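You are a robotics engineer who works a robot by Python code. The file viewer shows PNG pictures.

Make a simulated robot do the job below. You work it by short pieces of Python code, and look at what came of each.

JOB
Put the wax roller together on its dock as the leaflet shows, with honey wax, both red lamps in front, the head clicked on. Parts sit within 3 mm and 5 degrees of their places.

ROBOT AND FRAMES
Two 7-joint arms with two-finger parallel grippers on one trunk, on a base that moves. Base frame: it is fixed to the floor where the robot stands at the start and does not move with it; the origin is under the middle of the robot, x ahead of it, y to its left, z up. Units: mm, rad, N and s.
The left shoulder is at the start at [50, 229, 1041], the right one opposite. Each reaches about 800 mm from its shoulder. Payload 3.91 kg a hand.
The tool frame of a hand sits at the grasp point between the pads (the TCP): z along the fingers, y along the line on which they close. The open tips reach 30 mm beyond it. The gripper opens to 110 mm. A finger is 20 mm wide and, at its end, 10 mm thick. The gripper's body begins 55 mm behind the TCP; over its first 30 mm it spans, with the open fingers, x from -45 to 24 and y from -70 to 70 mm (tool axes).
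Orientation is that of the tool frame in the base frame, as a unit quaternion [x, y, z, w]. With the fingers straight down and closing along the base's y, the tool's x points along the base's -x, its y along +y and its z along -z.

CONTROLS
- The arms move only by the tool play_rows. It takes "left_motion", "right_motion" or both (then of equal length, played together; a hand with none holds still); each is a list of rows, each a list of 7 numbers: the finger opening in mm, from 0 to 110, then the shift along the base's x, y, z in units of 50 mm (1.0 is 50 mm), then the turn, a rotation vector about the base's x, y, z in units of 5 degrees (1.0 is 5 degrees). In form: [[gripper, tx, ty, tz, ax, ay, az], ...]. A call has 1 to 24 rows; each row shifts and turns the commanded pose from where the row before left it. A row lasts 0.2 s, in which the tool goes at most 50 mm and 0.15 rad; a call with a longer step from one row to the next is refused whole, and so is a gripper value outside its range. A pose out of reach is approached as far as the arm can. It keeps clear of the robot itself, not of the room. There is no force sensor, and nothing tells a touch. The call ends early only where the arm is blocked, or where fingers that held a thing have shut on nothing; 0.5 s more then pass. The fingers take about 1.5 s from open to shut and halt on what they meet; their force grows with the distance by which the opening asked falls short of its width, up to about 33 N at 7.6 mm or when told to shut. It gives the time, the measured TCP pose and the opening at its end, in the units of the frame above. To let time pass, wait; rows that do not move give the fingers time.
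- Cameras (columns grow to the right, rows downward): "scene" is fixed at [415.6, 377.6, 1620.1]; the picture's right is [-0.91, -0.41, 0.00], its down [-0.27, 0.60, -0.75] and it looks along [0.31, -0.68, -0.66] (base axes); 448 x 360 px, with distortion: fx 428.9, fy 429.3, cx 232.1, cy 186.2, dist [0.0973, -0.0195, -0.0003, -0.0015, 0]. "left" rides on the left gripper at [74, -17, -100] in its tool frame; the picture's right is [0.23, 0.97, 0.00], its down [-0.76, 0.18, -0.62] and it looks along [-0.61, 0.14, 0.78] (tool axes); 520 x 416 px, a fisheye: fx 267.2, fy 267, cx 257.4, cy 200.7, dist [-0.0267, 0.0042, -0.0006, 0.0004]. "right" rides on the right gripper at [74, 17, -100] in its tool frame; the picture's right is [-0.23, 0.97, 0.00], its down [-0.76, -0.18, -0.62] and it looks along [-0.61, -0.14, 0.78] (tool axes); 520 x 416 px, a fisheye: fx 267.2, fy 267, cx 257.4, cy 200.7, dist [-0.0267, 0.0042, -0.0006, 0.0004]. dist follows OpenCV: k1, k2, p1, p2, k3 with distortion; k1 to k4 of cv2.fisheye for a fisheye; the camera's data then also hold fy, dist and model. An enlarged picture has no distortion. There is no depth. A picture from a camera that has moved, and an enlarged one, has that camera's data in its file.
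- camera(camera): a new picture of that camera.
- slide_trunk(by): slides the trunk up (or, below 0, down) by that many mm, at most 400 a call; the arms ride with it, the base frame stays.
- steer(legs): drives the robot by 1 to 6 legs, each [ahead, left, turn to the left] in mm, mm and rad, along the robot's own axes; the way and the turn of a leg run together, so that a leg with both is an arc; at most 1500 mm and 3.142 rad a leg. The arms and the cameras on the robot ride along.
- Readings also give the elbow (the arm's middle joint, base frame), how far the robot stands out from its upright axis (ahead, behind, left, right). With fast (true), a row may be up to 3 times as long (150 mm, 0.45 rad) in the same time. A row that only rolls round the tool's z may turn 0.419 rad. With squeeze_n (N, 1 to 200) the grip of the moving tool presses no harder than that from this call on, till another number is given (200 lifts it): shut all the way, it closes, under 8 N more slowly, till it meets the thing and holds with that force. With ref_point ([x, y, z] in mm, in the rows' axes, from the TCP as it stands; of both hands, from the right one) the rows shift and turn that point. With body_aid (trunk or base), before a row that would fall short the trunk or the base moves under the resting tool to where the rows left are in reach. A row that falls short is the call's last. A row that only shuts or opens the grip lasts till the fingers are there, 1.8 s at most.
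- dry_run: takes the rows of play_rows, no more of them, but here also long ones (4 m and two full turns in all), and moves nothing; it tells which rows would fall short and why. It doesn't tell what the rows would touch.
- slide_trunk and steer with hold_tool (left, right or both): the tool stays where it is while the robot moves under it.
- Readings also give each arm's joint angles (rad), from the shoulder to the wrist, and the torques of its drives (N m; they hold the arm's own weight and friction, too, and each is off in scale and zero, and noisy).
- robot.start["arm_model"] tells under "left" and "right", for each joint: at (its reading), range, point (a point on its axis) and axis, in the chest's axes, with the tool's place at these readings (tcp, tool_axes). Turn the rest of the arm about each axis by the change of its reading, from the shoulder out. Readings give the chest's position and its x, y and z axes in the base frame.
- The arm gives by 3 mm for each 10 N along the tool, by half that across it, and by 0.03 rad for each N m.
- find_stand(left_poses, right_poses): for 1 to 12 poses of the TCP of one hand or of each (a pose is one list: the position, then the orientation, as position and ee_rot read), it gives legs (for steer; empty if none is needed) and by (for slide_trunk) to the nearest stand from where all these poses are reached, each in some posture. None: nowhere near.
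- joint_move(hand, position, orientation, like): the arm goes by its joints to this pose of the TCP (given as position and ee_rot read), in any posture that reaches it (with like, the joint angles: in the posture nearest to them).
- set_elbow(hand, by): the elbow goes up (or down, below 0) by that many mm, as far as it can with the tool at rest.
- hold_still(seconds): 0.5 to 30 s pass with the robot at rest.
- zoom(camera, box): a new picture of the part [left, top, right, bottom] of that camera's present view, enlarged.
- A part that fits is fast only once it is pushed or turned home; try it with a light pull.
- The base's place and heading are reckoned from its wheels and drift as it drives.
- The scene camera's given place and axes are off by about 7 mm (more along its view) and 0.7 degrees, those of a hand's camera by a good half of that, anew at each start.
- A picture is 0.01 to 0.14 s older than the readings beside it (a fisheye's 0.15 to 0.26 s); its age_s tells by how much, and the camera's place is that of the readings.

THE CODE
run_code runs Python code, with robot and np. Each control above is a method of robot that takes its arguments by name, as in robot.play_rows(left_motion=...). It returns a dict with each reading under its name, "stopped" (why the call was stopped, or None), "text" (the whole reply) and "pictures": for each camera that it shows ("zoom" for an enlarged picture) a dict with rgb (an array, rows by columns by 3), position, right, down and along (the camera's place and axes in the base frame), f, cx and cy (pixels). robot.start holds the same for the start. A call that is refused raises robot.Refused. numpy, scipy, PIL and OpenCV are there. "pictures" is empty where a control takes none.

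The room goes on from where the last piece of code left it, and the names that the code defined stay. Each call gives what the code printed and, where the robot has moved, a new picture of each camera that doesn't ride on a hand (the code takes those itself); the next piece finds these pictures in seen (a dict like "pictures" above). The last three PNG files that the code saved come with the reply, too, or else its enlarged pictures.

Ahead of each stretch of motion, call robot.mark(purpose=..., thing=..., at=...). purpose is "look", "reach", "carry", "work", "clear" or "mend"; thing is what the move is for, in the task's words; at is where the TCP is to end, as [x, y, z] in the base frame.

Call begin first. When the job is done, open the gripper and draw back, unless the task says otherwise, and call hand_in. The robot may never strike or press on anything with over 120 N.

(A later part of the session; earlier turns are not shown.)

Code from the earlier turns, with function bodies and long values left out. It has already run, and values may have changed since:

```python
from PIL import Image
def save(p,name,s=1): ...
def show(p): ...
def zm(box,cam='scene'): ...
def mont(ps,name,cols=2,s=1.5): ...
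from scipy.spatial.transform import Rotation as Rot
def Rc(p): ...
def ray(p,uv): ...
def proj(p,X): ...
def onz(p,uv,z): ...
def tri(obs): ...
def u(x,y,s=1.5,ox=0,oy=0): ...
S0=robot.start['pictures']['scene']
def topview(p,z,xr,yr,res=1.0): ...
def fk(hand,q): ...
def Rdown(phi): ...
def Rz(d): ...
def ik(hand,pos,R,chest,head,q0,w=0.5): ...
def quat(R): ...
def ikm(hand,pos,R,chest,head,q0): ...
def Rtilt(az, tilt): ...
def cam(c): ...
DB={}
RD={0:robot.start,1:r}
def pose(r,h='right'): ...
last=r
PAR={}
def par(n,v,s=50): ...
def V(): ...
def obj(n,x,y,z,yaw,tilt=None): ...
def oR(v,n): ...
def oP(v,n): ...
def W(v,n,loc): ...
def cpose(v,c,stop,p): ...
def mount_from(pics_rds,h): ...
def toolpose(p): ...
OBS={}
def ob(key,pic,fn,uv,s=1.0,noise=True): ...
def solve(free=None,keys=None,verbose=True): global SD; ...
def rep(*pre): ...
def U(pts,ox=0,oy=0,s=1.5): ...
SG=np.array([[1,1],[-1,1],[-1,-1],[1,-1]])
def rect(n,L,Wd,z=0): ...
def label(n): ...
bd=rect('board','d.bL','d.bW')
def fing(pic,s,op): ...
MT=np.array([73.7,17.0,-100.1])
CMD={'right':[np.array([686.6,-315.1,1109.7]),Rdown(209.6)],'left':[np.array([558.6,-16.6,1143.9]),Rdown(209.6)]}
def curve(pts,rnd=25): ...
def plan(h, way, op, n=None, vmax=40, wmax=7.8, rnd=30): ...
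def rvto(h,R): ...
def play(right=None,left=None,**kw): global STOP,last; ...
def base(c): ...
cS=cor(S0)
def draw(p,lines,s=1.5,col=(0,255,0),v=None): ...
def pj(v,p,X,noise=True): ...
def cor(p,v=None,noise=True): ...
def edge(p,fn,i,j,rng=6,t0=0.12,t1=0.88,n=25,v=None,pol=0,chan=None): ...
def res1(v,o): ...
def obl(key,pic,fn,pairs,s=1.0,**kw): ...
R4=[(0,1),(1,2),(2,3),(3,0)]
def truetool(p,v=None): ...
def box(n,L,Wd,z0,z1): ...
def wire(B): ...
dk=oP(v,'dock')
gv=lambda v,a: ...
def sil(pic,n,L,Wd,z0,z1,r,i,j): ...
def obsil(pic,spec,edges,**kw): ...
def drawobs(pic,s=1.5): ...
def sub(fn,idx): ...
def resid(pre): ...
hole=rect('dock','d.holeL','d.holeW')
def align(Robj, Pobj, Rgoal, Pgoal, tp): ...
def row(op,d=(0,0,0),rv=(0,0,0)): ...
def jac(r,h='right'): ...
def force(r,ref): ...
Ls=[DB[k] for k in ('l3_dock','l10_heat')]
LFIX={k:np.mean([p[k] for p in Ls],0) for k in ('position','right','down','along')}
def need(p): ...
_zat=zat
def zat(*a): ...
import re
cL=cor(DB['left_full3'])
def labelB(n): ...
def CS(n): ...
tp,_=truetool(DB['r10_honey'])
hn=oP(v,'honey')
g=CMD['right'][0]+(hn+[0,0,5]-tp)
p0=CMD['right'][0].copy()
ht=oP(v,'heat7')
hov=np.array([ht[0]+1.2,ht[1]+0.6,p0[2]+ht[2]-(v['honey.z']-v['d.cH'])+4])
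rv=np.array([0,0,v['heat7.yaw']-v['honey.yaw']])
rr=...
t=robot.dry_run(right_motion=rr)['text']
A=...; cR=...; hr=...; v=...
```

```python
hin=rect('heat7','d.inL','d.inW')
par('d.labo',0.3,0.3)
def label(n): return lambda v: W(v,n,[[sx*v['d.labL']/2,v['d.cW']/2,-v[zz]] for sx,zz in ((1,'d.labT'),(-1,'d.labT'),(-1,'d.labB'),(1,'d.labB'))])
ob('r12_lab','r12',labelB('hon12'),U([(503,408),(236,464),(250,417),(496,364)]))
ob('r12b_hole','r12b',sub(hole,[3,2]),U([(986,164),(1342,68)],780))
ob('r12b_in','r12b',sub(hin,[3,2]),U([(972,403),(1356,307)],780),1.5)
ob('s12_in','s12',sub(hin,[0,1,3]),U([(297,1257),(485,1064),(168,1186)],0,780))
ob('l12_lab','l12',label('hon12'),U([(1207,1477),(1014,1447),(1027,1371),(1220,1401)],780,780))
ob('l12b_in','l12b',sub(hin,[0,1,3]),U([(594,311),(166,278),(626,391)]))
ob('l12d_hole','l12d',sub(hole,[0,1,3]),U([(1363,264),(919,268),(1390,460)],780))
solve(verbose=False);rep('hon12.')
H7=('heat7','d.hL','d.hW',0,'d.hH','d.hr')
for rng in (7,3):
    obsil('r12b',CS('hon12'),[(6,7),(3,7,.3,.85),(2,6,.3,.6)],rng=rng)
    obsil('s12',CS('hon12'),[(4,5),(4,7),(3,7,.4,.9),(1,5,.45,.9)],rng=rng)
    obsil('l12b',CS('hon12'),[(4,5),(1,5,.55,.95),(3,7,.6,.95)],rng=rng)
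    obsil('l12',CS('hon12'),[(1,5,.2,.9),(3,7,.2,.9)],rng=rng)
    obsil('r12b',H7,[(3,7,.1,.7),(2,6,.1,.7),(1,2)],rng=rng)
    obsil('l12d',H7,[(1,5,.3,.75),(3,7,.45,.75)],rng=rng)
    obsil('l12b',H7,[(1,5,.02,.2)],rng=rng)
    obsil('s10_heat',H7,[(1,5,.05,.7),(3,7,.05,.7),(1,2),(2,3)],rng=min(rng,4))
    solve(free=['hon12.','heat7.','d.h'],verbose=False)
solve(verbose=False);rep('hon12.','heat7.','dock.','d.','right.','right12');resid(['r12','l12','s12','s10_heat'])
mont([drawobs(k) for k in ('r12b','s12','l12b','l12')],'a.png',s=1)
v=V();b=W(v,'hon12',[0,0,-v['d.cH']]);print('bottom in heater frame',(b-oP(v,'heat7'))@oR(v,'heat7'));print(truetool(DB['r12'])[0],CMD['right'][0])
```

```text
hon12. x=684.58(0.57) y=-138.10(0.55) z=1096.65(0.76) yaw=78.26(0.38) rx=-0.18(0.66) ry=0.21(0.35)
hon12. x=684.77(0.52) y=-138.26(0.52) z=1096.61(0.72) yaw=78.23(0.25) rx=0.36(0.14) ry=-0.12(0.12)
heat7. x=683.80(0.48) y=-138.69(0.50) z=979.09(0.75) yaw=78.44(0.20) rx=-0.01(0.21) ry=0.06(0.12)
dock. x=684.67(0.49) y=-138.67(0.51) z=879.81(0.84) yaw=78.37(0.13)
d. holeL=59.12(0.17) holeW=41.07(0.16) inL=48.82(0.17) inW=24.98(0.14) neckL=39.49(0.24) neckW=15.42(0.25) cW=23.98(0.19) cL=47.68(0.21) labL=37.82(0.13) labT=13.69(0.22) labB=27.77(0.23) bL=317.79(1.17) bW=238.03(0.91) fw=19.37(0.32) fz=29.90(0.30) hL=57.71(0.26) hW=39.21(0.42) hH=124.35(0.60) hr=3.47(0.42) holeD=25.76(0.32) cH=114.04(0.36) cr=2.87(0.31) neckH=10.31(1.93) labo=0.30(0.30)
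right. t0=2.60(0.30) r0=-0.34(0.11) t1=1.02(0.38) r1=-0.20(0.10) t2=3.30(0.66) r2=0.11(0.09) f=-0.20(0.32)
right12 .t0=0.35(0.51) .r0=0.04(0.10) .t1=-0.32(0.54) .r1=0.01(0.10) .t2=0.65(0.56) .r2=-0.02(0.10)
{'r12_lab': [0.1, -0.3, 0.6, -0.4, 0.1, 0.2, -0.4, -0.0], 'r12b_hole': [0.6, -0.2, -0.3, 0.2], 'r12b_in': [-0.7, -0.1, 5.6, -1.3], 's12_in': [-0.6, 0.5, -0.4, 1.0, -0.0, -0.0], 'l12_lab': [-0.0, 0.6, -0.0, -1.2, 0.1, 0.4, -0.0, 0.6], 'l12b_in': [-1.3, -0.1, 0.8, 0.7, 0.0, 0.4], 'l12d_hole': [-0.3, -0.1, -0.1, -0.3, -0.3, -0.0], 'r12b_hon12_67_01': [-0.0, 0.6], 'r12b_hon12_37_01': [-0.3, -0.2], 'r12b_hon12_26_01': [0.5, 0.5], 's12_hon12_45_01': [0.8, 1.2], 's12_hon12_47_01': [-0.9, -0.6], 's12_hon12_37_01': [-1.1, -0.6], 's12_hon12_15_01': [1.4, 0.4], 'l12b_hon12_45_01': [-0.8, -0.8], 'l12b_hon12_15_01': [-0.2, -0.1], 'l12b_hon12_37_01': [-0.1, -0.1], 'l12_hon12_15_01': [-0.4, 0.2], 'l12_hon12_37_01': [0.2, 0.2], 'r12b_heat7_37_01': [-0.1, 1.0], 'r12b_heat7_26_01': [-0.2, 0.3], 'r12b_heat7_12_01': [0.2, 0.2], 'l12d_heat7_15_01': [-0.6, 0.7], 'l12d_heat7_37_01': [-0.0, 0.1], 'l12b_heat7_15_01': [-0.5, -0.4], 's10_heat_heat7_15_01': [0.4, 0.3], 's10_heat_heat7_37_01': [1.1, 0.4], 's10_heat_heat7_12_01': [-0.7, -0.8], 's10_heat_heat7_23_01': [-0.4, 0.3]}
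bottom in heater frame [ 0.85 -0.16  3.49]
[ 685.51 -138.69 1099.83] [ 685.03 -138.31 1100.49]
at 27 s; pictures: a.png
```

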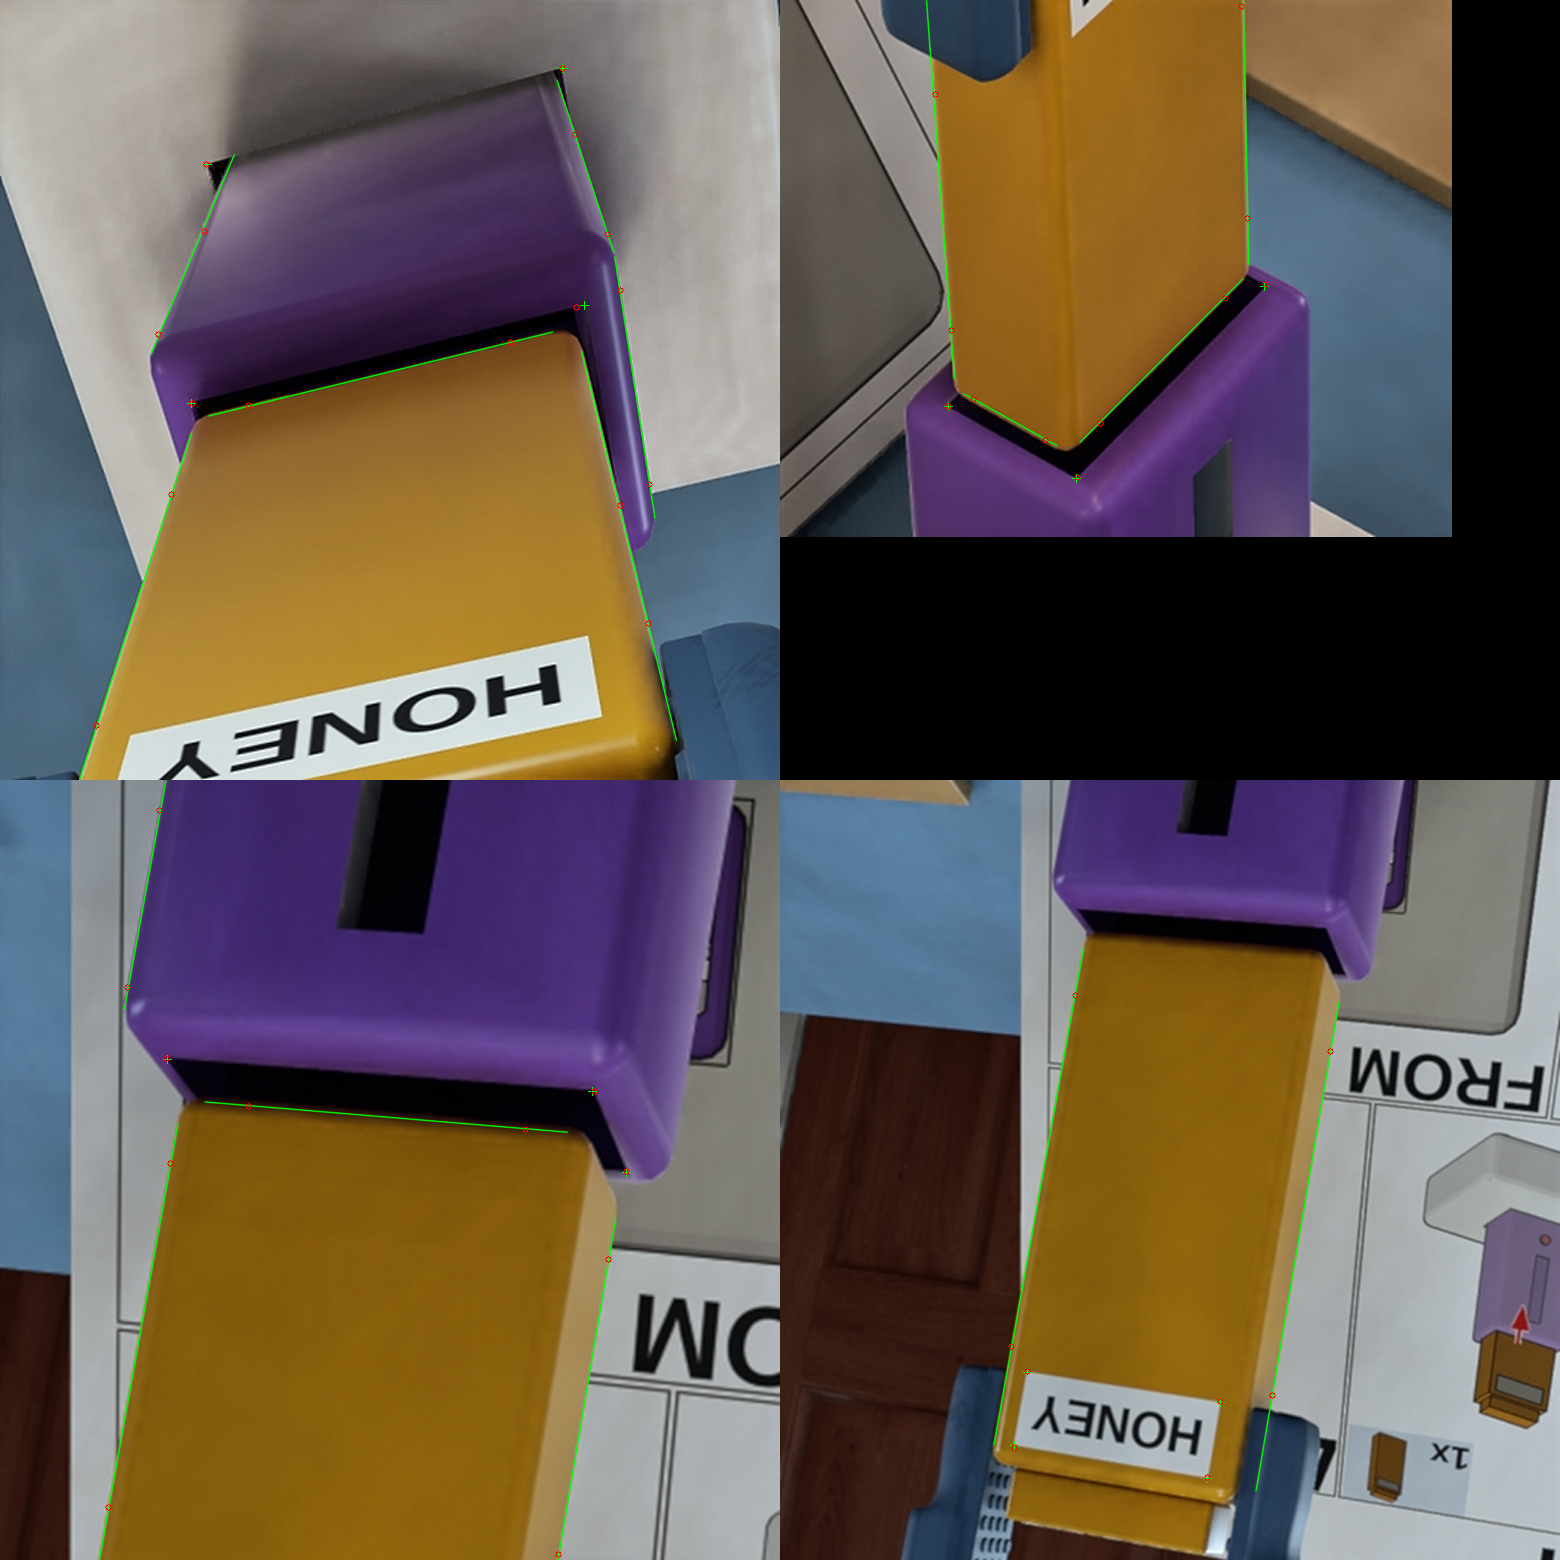

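```python
ob('r12b_in','r12b',sub(hin,[3]),U([(972,403)],780),1.5);solve(free=['hon12.','heat7.','right12'],verbose=False)
v=V();b=W(v,'hon12',[0,0,-v['d.cH']]);print((b-oP(v,'heat7'))@oR(v,'heat7'));tp,_=truetool(DB['r12'])
g,rv=align(oR(v,'hon12'),b,oR(v,'heat7'),oP(v,'heat7')+[0,0,2],tp);d=g-CMD['right'][0];print(d,rv)
robot.mark(purpose='carry',thing='honey wax cartridge into the heater',at=(g+[0,0,-84]).tolist())
r=play(right=[row(0,d,rv)]+[row(0,[0,0,-a]) for a in (1.5,2,3.5,5)])
F=force(r,RD[12]);print(F)
if r['right_position'][2]-CMD['right'][0][2]<2.5 and F[2]<8:
    r=play(right=[row(0,[0,0,-a]) for a in (8,14,16,15,9,4,2)]+[row(0),row(0)]);print(force(r,RD[12]))
cR=base('right');ht=oP(v,'heat7')
A=[zat('right',cR,ht+[0,0,15],50,'r14'),zat('left',cL,ht+[0,0,-25],85,'l14')]
mont([draw(a,[hin(v),hole(v)]) for a in A],'a.png',s=1)
```

```text
[ 0.89 -0.1   3.53]
[-0.86 -0.45 -1.52] [-0.2  -0.29  0.2 ]
stop 13 t 28.4 stopped: None ["right joints allow a turn about the tool's z of: [1.396, -4.712]"]
right [ 683.8 -138.3 1086.6] err [-0.37  0.46 -0.37] rot err [ 0.01  0.22 -0.01] open 47.4 
  q [-0.768, 2.339, 0.97, 1.977, -1.075, 1.408, 1.684] tau [9.55, 2.23, 5.18, -1.92, -0.13, -0.03, 0.02] elbow [639.7, -431.7, 1317.4] chest [234.5, -155.3, 1162.2]
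[ 0.01 -0.52  0.91]
stop 14 t 30.3 stopped: None ["right joints allow a turn about the tool's z of: [1.396, -4.712]"]
right [ 684.6 -138.7 1019.2] err [0.43 0.06 0.23] rot err [ 0.01  0.22 -0.01] open 47.4 
  q [-0.876, 2.342, 0.892, 2.04, -1.206, 1.257, 1.737] tau [10.17, 2.29, 5.25, -1.29, -0.12, 0.11, -0.01] elbow [651.4, -427.9, 1294.3] chest [235.1, -154.8, 1160.2]
[ 1.72  0.88 -1.09]
at 30 s; pictures: scene, a.png
```

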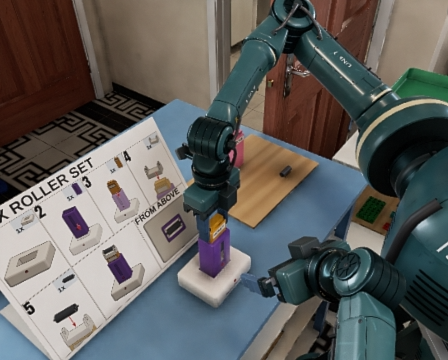

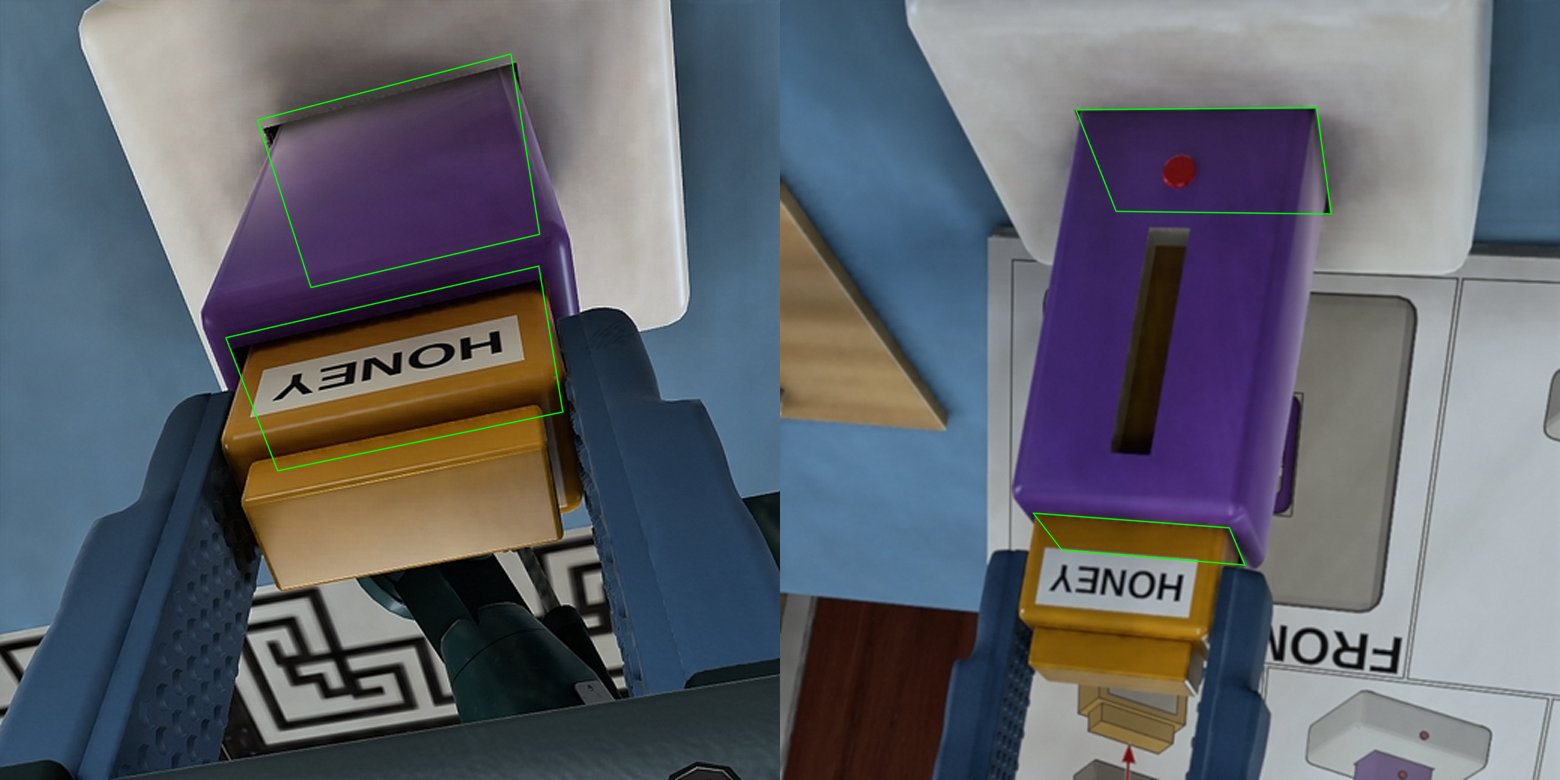

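```python
robot.mark(purpose='carry',thing='honey wax cartridge into the heater',at=(CMD['right'][0]+[0,0,-8.5]).tolist())
r=play(right=[row(0,[0,0,-a]) for a in (2.5,2.5,2,1.5)]+[row(0),row(0)]);print(force(r,RD[14]))
cR=base('right')
A=[zat('right',cR,ht+[0,0,15],50,'r15'),zat('left',cL,ht+[0,0,10],45,'l15')]
mont([draw(a,[hin(v),hole(v)]) for a in A],'a.png',s=1)
```

```text
stop 15 t 31.6 stopped: None ["right joints allow a turn about the tool's z of: [1.396, -4.712]"]
right [ 684.2 -138.8 1011.6] err [ 0.03 -0.04  1.13] rot err [-0.01  0.1  -0.01] open 47.4 
  q [-0.887, 2.346, 0.881, 2.042, -1.22, 1.241, 1.742] tau [9.23, 1.94, 4.46, -0.96, -0.13, -0.11, -0.01] elbow [653.2, -420.9, 1294.9] chest [234.9, -154.9, 1160.2]
[-0.2   0.29  2.74]
at 32 s; pictures: scene, a.png
```

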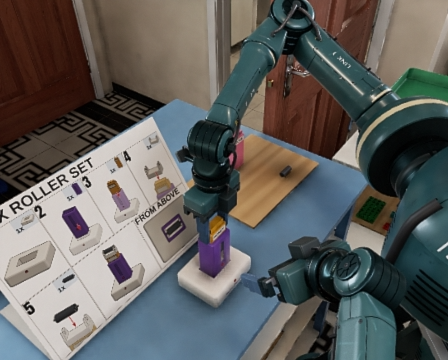

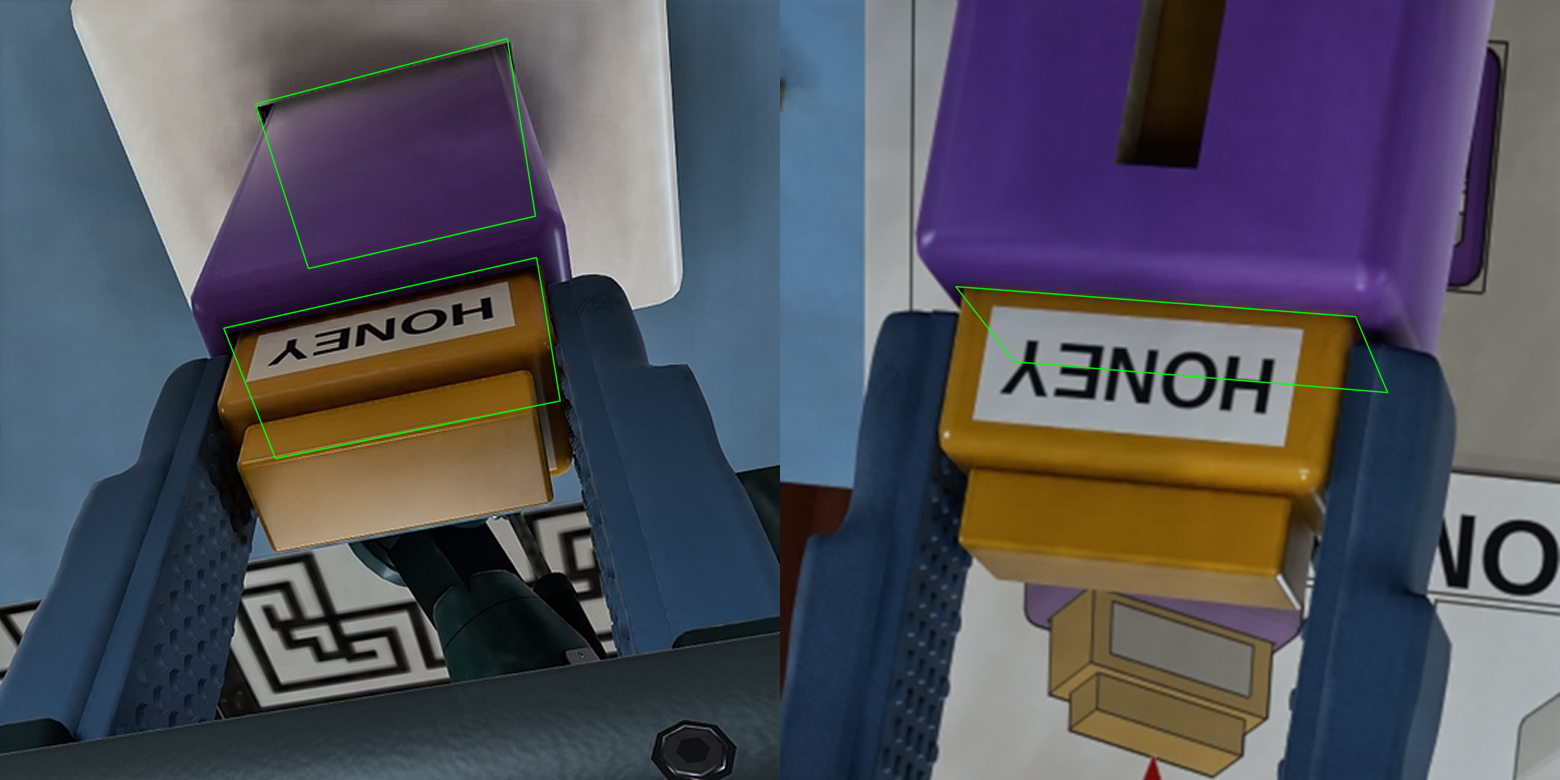

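```python
def crop(pic,box,s,lines=[],grid=True):
    p=DB[pic];im=draw(p,lines,s);x0,y0,x1,y1=[int(a*s) for a in box];im=np.ascontiguousarray(im[y0:y1,x0:x1])
    return im
Image.fromarray(crop('r10_head',(150,0,450,400),3.5)).save('a.png')
Image.fromarray(crop('r1_head',(160,80,490,410),3.5)).save('b.png')
Image.fromarray(crop('r3_head',(50,250,350,420),4)).save('c.png')
```

```text
at 32 s; pictures: a.png, b.png, c.png
```

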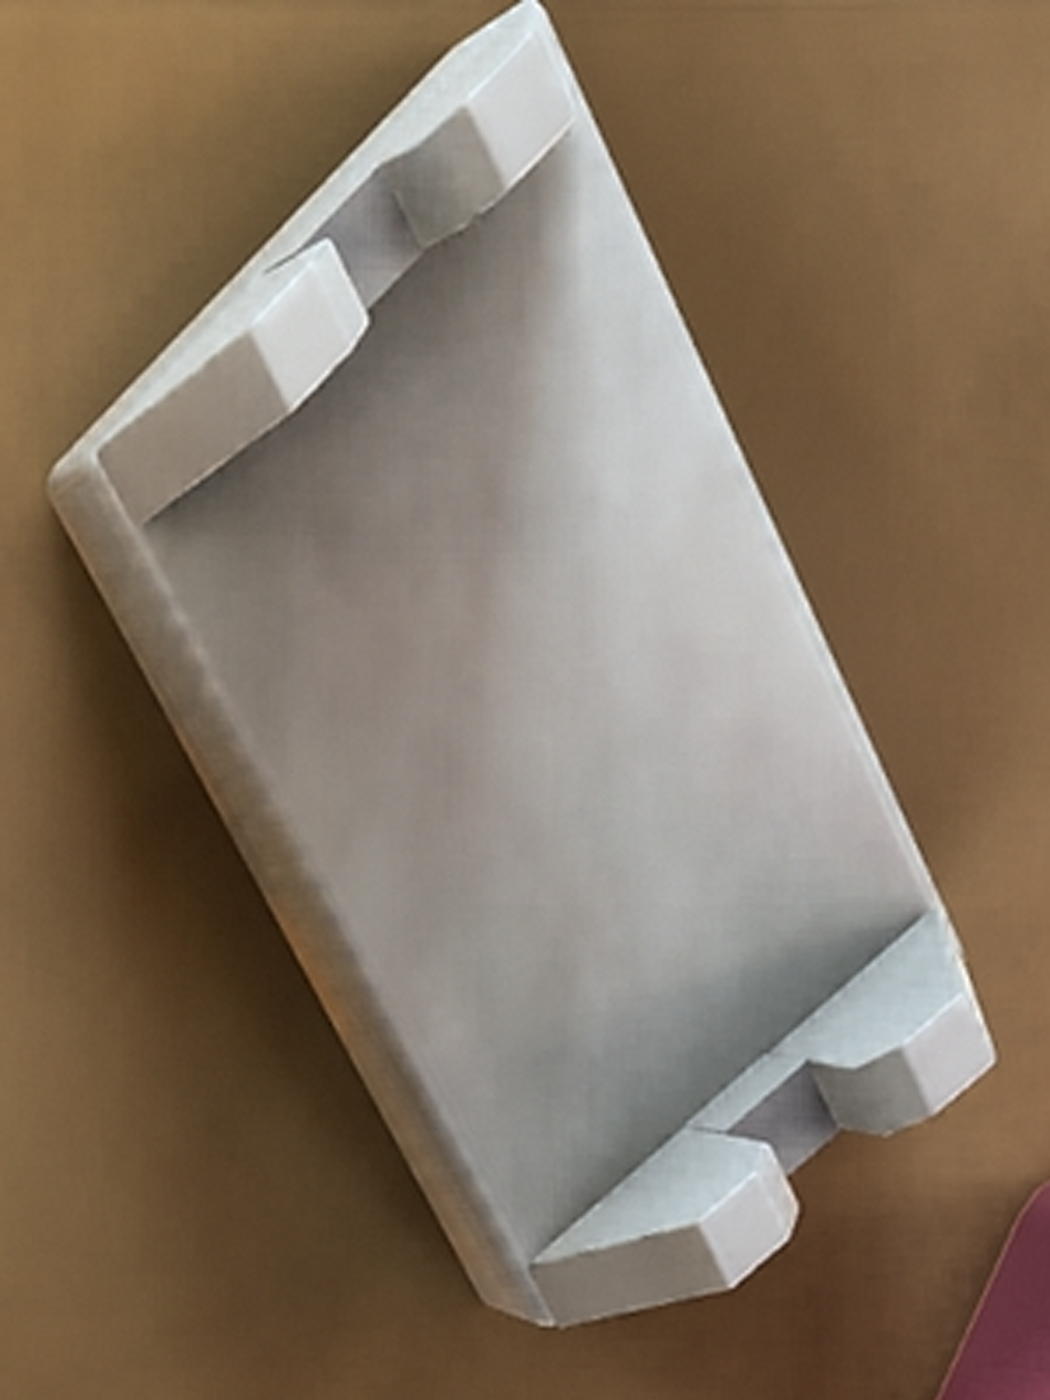

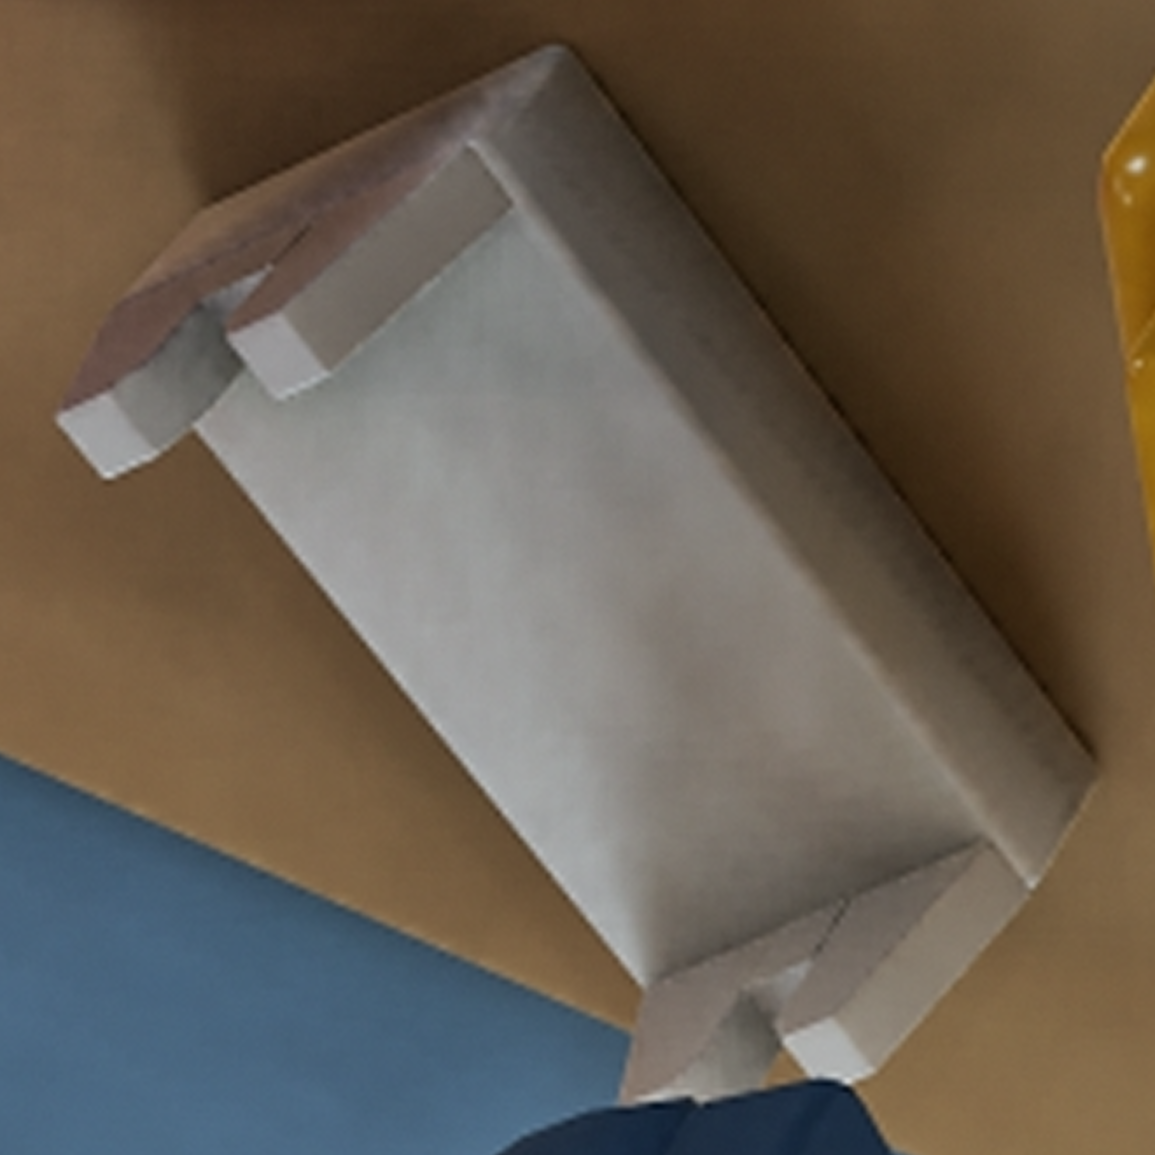

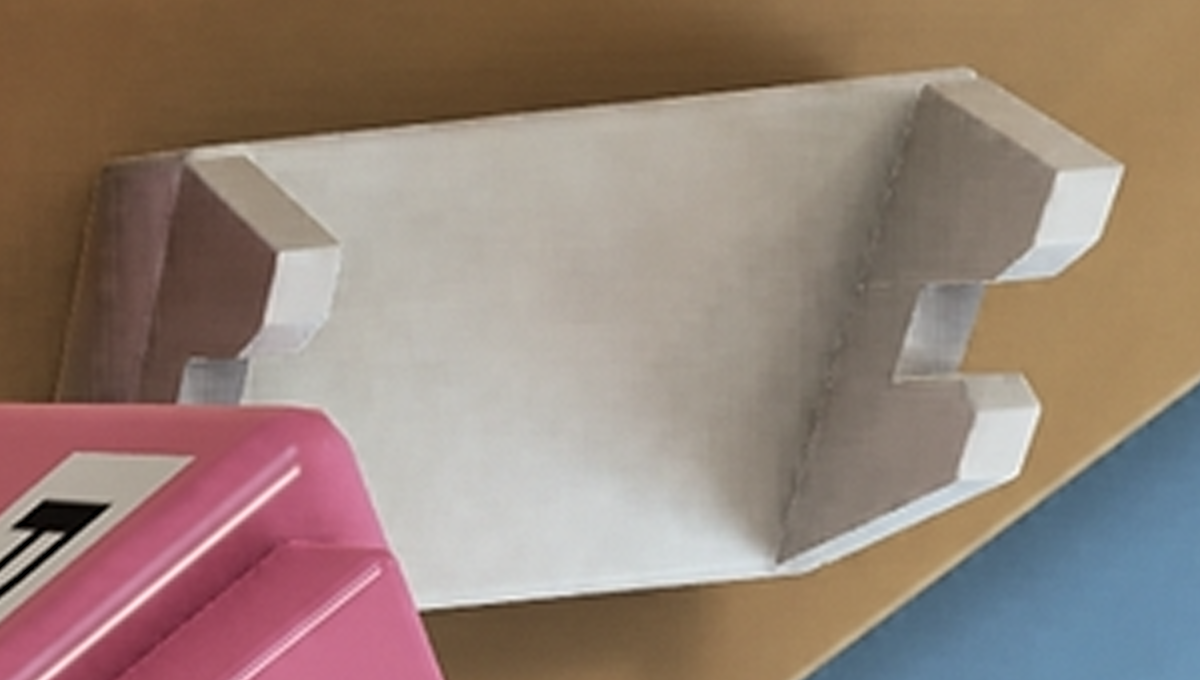

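```python
obj('head',832,-436,846,39)
for n,x in dict(xo=23.3,xi=19.5,yb=11.5,zb=12,yt=7.5,zt=27,yc=4,ys=2.5,zs=19,zm=25,L=47.6,W=23.8).items(): par('k.'+n,x,3)
par('k.r',1,0.5)
LV={'b':('k.yb','k.zb'),'t':('k.yt','k.zt'),'c':('k.yc','k.zt'),'s':('k.ys','k.zs'),'m':('k.ys','k.zm')}
def hk(n,codes):
    def f(v):
        return W(v,n,[[(1 if c[0]=='+' else -1)*v['k.x'+c[1]],(1 if c[2]=='+' else -1)*v[LV[c[3]][0]],v[LV[c[3]][1]]] for c in codes])
    return f
def obh(key,pic,n,D,org=(0,0),s=1.5,off=(0,0),sg=1.5):
    uv=np.array(U(list(D.values()),off[0],off[1],s))+org;ob(key,pic,hk(n,list(D)),uv,sg)
def hwire(n,v):
    return [hk(n,[a+f+c for c in ('+b','+t','+c','+m','+s','-s','-m','-c','-t','-b')])(v) for a in '+-' for f in 'io']+wire(box(n,'k.L','k.W',-v['k.zb'],0)(v))
obh('r10_head','r10_head','head',{'+o+b':(98,452),'+i+b':(141,523),'+o+t':(251,334),'+i+t':(291,410),'+o+c':(308,270),'+i+c':(352,344),'+o-c':(468,102),'+i-c':(507,186),'+o-t':(535,32),'+i-t':(572,120),'-i+b':(530,1264),'-o+b':(558,1326),'-i+t':(699,1224),'-o+t':(731,1289),'-i+c':(754,1177),'-i-c':(902,1049),'-o-c':(933,1115),'-i-t':(965,994),'-o-t':(997,1061),'-i-b':(932,909),'-i-s':(808,1060),'-i+s':(729,1131)},(150,0),3.5)
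obh('r1_head','r1_head','head',{'-o+b':(468,141),'-i+b':(515,203),'-o+t':(282,313),'-i+t':(330,375),'-o+c':(230,336),'-i+c':(279,398),'-o-c':(108,392),'-i-c':(157,455),'-o-t':(56,416),'-i-t':(106,479),'+i+b':(985,840),'+o+b':(1026,892),'+i+t':(833,1018),'+o+t':(876,1072),'+i+c':(782,1039)},(160,80),3.5)
DB['r3_head']['stop']=303
obh('r3_head','r3_head','head',{'-o+b':(192,160),'-i+b':(247,153),'-o+t':(278,251),'-i+t':(340,244),'-o+c':(264,326),'+i+b':(927,85),'+o+b':(981,80),'+i+t':(1058,170),'+o+t':(1124,166),'+i+c':(1034,247),'+i+m':(996,279),'+i+s':(923,286),'+i-s':(894,380),'+i-c':(975,411),'+o-c':(1041,405),'+i-t':(958,478),'+o-t':(1020,475),'+i-b':(777,563)},(50,250),4)
ob('r3_headlab','r3_head',sub(label('rose'),[0,3]),np.array(U([(193,457),(76,452)],s=4))+[50,250])
OBS['headz']=('fn',None,lambda v:v['head.z']-(v['honey.z']-v['d.cH']),None,0.2,0)
solve(verbose=False)
def KS(n): return (n,'k.L','k.W',lambda v:-v['k.zb'],0,'k.r')
for rng in (7,3):
    obsil('r10_head',KS('head'),[(4,5),(2,3,.25,.8)],rng=rng)
    obsil('r1_head',KS('head'),[(4,5),(2,3,.3,.85),(5,6)],rng=rng)
    obsil('r3_head',KS('head'),[(0,1),(2,3,.55,.85)],rng=rng)
    solve(free=['head.','k.'],verbose=False)
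solve(verbose=False);rep('head.','k.','rose.','honey.','board.');v=V()
print({k:round(float(np.sqrt(np.mean(res1(v,OBS[k])**2))*OBS[k][4]),1) for k in OBS if 'head' in k})
print('rose corners in head frame',(box('rose','d.cL','d.cW',10,0)(v)[:4]-oP(v,'head'))@oR(v,'head'))
mont([draw(DB[k],hwire('head',v)) for k in ('r10_head','r1_head','s_honey')]+[draw(DB['r10_roll'],[])],'a.png',s=1)
g1=zat('left',cL,CMD['right'][0]+[0,0,70],110,'l15g');g2=zat('scene',cS,CMD['right'][0]+[0,0,80],110,'s15g')
tp,tR_=pose(last)
def tb(x,y,z): return wire(tp+np.array([[x[1 if a>0 else 0],y[1 if b>0 else 0],zz] for zz in z for a,b in SG])@tR_.T)
mont([draw(g,tb((-45,24),(-70,70),(-55,-85))+[(tp+tR_@MT)[None]]) for g in (g1,g2)],'b.png',s=1)
```

```text
no edge r1_head_head_56_01
no edge r1_head_head_56_01
head. x=832.73(0.48) y=-443.45(0.44) z=845.97(0.88) yaw=39.80(0.13)
k. xo=24.82(0.08) xi=21.08(0.07) yb=12.24(0.08) zb=13.77(0.38) yt=7.43(0.06) zt=30.53(0.29) yc=4.06(0.06) ys=2.37(0.12) zs=20.62(0.49) zm=27.89(0.68) L=47.60(3.00) W=26.01(0.19) r=0.97(0.34)
rose. x=795.03(0.44) y=-501.06(0.45) z=960.18(0.73) yaw=76.00(0.27)
honey. x=756.34(0.36) y=-370.69(0.36) z=960.18(0.73) yaw=102.35(0.16)
board. x=736.72(0.54) y=-485.93(0.64) z=845.58(1.14) yaw=75.91(0.13)
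{'r10_head': 0.7, 'r1_head': 0.5, 'r3_head': 0.7, 'r3_headlab': 0.6, 'headz': 0.0, 'r10_head_head_45_01': 0.1, 'r10_head_head_23_01': 0.3, 'r1_head_head_45_01': 0.4, 'r1_head_head_23_01': 0.1, 'r3_head_head_01_01': 0.1, 'r3_head_head_23_01': 0.3}
rose corners in head frame [[-53.64   3.66 104.21]
 [-92.21 -24.56 104.21]
 [-78.05 -43.91 104.21]
 [-39.48 -15.68 104.21]]
at 32 s; pictures: a.png, b.png
```

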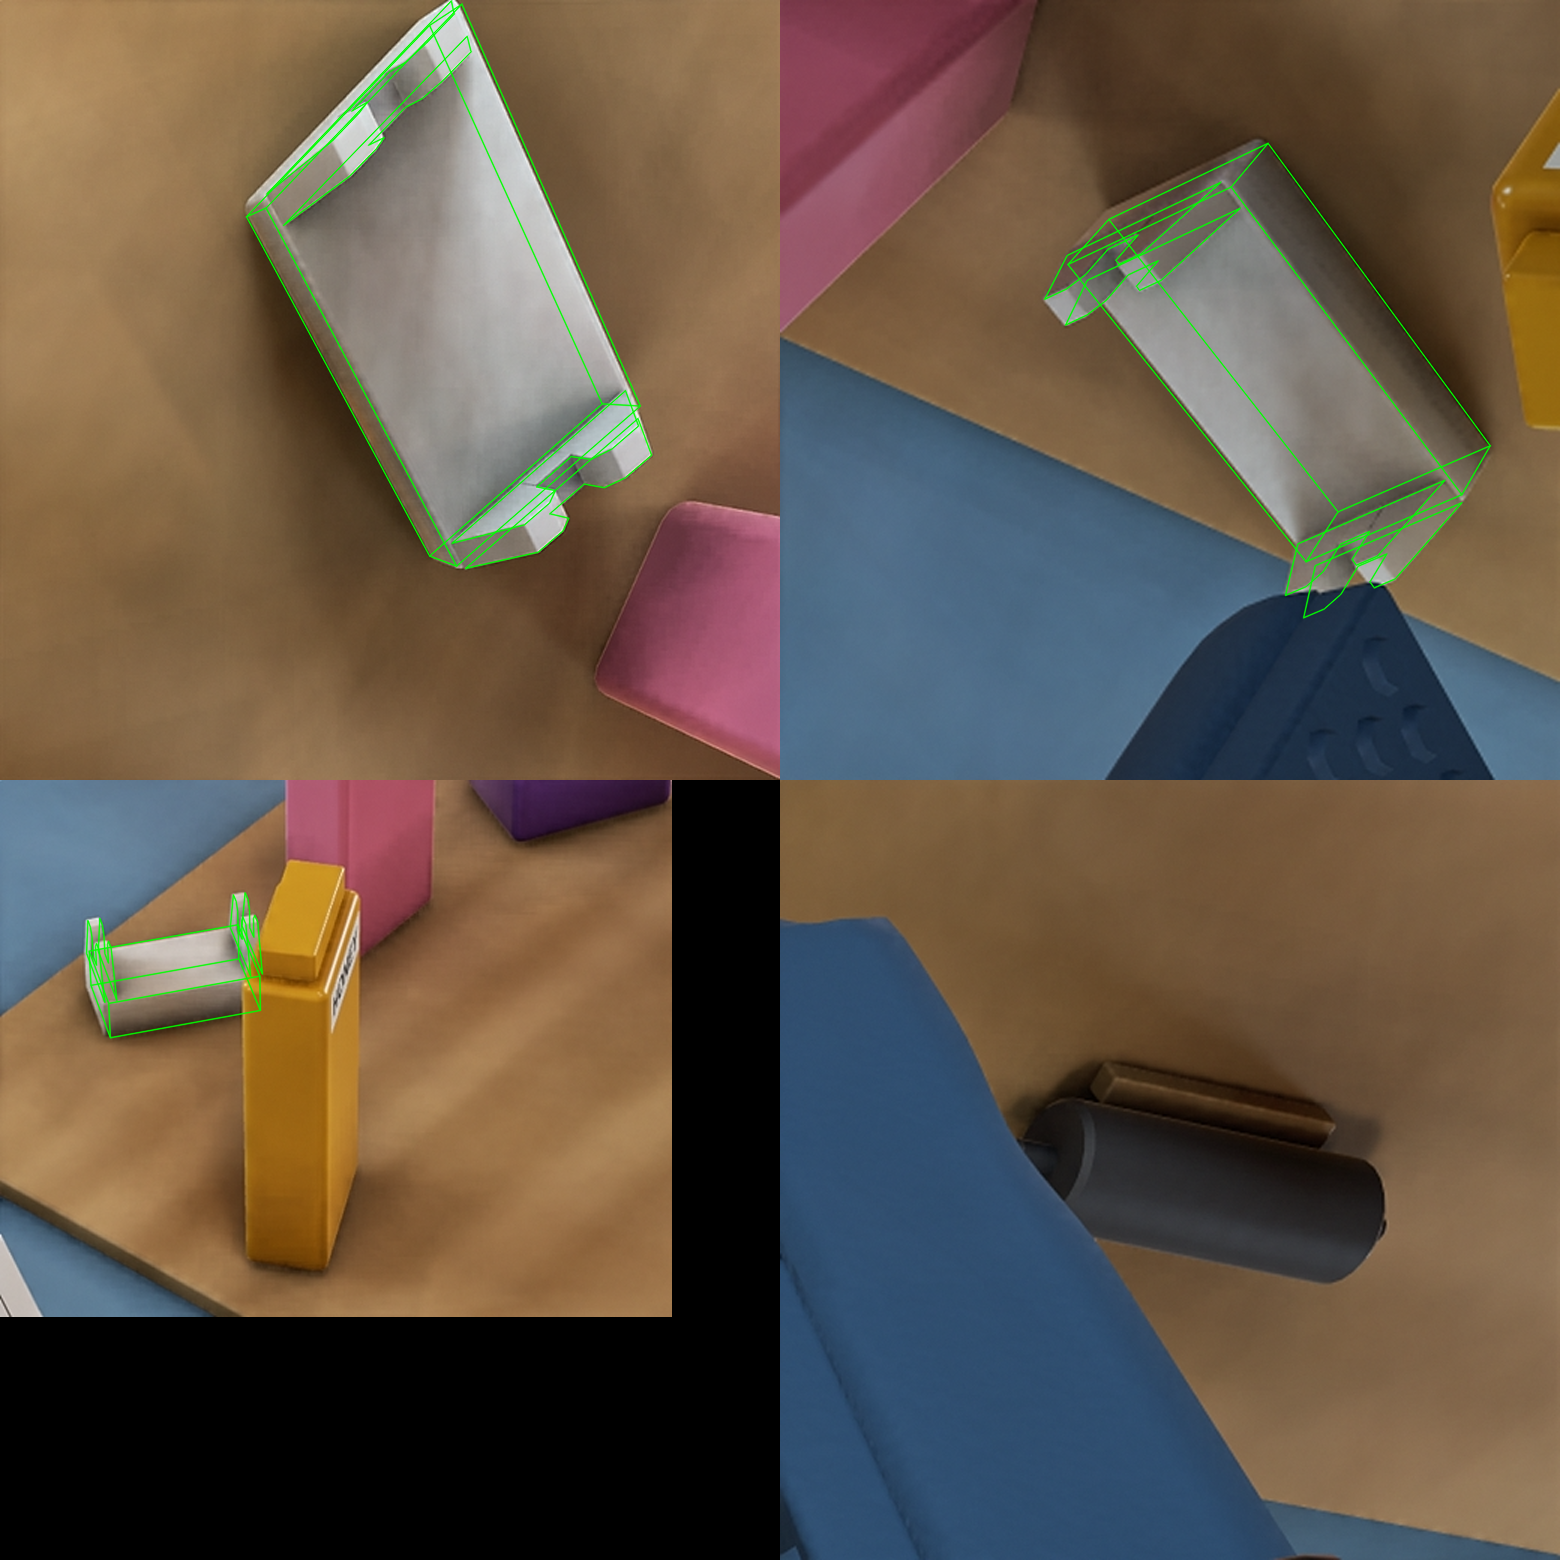

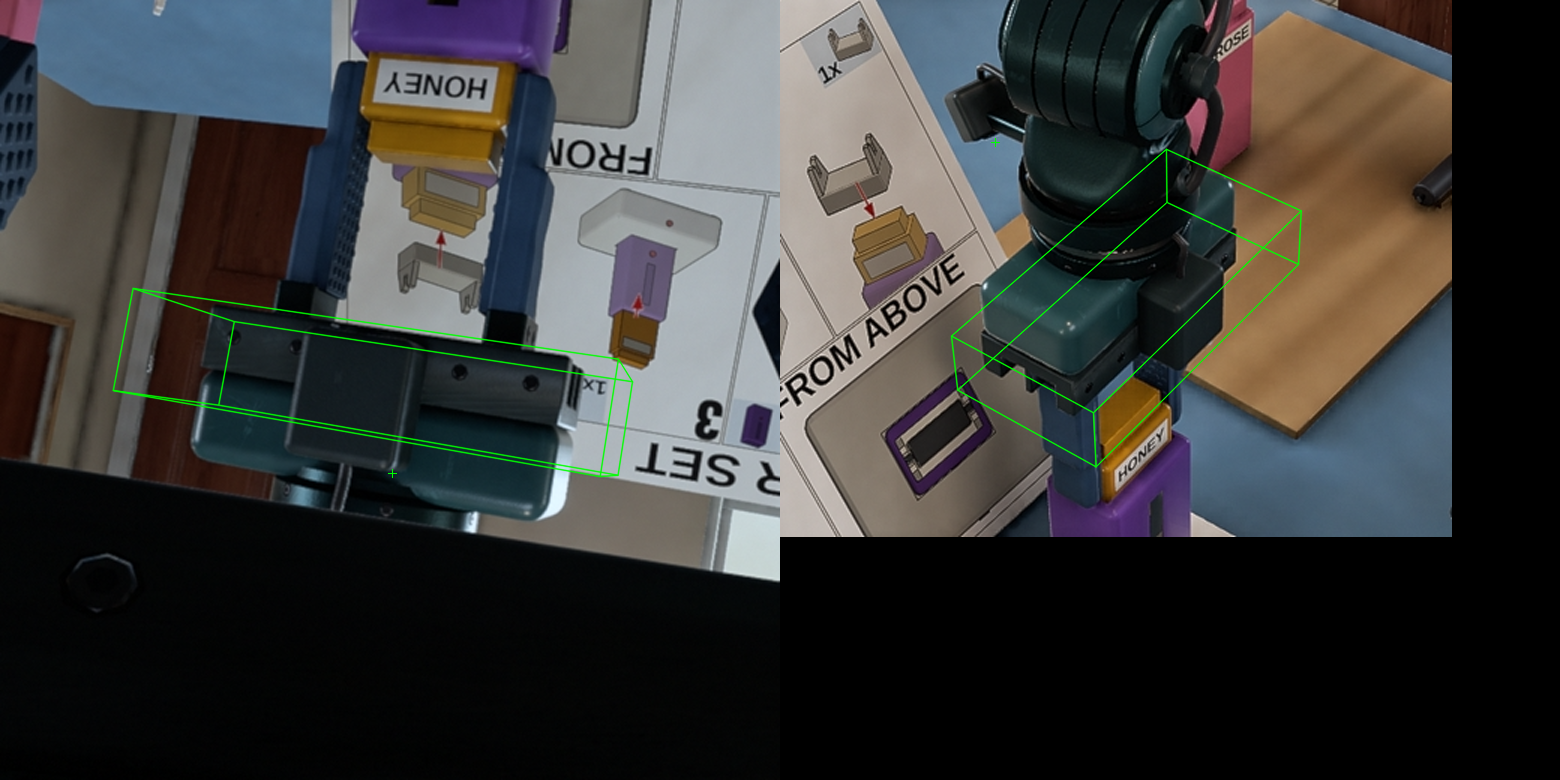

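```python
par('k.L',49.8,0.3)
cS=cor(S0);cL=cor(DB['left_full3'])
lt,e=tri([(cS,(153,117)),(cL,u(1130,332,ox=780))]);lf,e2=tri([(cS,(209.5,230)),(cL,u(1133,121,ox=780))]);print(lt,e,lf,e2)
lv=np.array([0.203,0.979,0]);lb=lt+(lt-lf)*[1,1,-1]
LEAF=np.array([a+(lt-a)*t+lv*s for a in (lf,lb) for t in np.linspace(0,1,30) for s in np.linspace(0,520,50)])
def cloud(n,L,Wd,z0,z1): return W(V(),n,[[x,y,-z] for x in np.linspace(-L/2,L/2,7) for y in np.linspace(-Wd/2,Wd/2,5) for z in np.linspace(z0,z1,15)])
ROSE=np.r_[cloud('rose',47.6,24,10,114),cloud('rose',40,16,0,10)]
ASM=np.r_[cloud('heat7',58,39,0,100),cloud('heat7',47.6,24,-29,0)]
def clear(p,R,op,C):
    Q=(C-p)@R;o=op/2
    B=[((-10,o,-55),(10,o+16,30)),((-10,-o-16,-55),(10,-o,30)),((-24,-57,-100),(24,57,-55)),((-45,-18,-95),(-24,18,-55)),((-50,-42,-230),(42,42,-95)),((40,-15,-145),(118,55,-78))]
    return min(np.linalg.norm(np.maximum(0,np.maximum(np.array(a)-Q,Q-np.array(b))),axis=1).min() for a,b in B)
def sweep(rows,clouds,start=None):
    p,R=start or CMD['right'];p=p.copy();out=[]
    for rw in rows:
        for k in range(2):
            p=p+25*np.array(rw[1:4]);R=Rot.from_rotvec(np.radians(2.5*np.array(rw[4:7]))).as_matrix()@R
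            out.append([clear(p,R,rw[0],C) for C in clouds])
    return np.array(out)
v=V();hd=oP(v,'head');Rh=oR(v,'head')
Rg=Rh@Rot.from_euler('y',10,degrees=True).as_matrix()@Rdown(0);print(Rg[:,2])
tipg=hd+Rh@[0,0,3.5];g=tipg-30*Rg[:,2];print(g,[clear(g,Rg,46,C) for C in (LEAF,ROSE)])
p0=CMD['right'][0].copy();rv=rvto('right',Rg);hov=g+[0,0,42]
rr=plan('right',[(p0+[0,0,52],0*rv),([730,-370,1050],rv*.55),(hov+[0,0,70],rv),(hov,rv)],60,vmax=42,rnd=40)
for rw in rr[5:]: rw[0]=46.
rr+=[row(46),row(46)]
print(len(rr));print(sweep(rr,(LEAF,ROSE,ASM)).T.round())
print(robot.dry_run(right_motion=rr+[row(46,[0,0,-42])])['text'])
```

```text
[ 901.96 -292.86 1100.62] [0.38 0.38] [ 753.66 -252.91  845.28] [1.72 1.72]
[-0.13 -0.11 -0.98]
[ 836.73 -440.11  879.02] [np.float64(37.61205926212455), np.float64(10.14955656554429)]
15
[[107. 112. 116. 119. 111. 103.  93.  84.  77.  72.  67.  64.  61.  59.  51.  47.  41.  38.  39.  41.  41.  41.  40.  38.  37.  36.  36.  36.  36.
   36.]
 [298. 301. 304. 302. 283. 264. 244. 224. 205. 186. 173. 154. 136. 117.  98.  80.  63.  46.  35.  29.  26.  29.  30.  31.  31.  28.  28.  28.  28.
   28.]
 [  6.   6.   3.  17.  19.  21.  20.  30.  47.  66.  94. 114. 132. 151. 167. 183. 196. 208. 219. 231. 236. 242. 241. 241. 241. 241. 241. 241. 241.
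  241.]]
every row is in reach
at 32 s; pictures: scene
```

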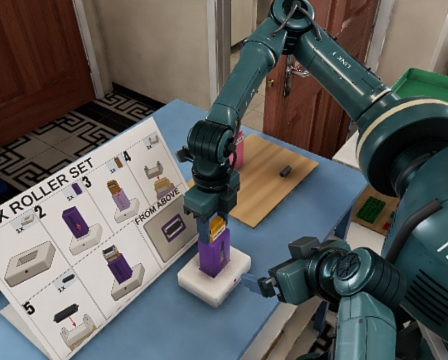

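```python
rr=plan('right',[(p0+[0,0,20],0*rv),(p0+[0,0,60],0*rv),([730,-370,1055],rv*.55),(hov+[0,0,70],rv),(hov,rv)],66,vmax=42,rnd=40)
for rw in rr[5:]: rw[0]=46.
rr+=[row(46),row(46)]
sw=sweep(rr,(LEAF,ROSE,ASM));print(sw.T.round())
if sw.min()>8:
    robot.mark(purpose='clear',thing='honey wax cartridge',at=p0.tolist())
    r=play(right=[row(66)])
    robot.mark(purpose='reach',thing='roller head',at=g.tolist())
    r=play(right=rr)
    cR=base('right')
    A=[zat('right',cR,hd+[0,0,15],40,'r17_head'),zat('left',cL,hd+[-15,-15,65],85,'l17_head'),zat('scene',cS,hd+[-10,-10,55],75,'s17_head'),zat('left',cL,ht+[0,0,10],42,'l17_c')]
    mont([draw(a,hwire('head',v)+[label('rose')(v),hin(v)]) for a in A],'a.png',s=1)
    B=[zat('scene',cS,ht+[0,0,15],40,'s17_c'),cR];zat('left',cL,dk+[0,0,10],45,'l17d')
    mont(B,'b.png')
```

```text
[[107. 111. 119. 127. 121. 116. 106.  96.  88.  81.  76.  71.  68.  66.  61.  58.  49.  44.  40.  38.  40.  41.  41.  41.  40.  38.  37.  36.  36.
   36.  36.  36.]
 [298. 301. 309. 313. 297. 281. 262. 243. 224. 206. 196. 178. 161. 143. 125. 108.  90.  73.  57.  43.  33.  29.  26.  30.  30.  31.  31.  28.  28.
   28.  28.  28.]
 [  9.   9.   9.  21.  24.  30.  28.  27.  32.  46.  73.  92. 111. 130. 146. 163. 176. 191. 203. 213. 224. 234. 237. 243. 241. 241. 241. 241. 241.
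  241. 241. 241.]]
stop 16 t 32.4 stopped: None ["right joints allow a turn about the tool's z of: [1.396, -4.712]"]
right [ 684.7 -140.  1011.1] err [ 0.53 -1.24  0.63] rot err [-0.01  0.1  -0.01] open 66.5 
  q [-0.888, 2.346, 0.88, 2.044, -1.223, 1.236, 1.742] tau [9.47, 1.81, 4.79, -0.87, -0.12, -0.06, 0.0] elbow [657.3, -422.0, 1295.5] chest [235.0, -154.9, 1160.2]
stop 17 t 35.9 stopped: None ["right joints allow a turn about the tool's z of: [3.142, -2.793]"]
right [ 836.2 -442.4  921.4] err [-0.53 -2.29  0.38] rot err [ 0.12  0.16 -0.3 ] open 46.3 
  q [-0.878, 1.84, 0.515, 1.45, -1.367, 1.393, -0.152] tau [8.07, 7.3, 5.35, -0.25, -0.2, 0.24, 0.04] elbow [606.4, -547.0, 1203.4] chest [235.1, -154.8, 1160.7]
at 36 s; pictures: scene, a.png, b.png
```

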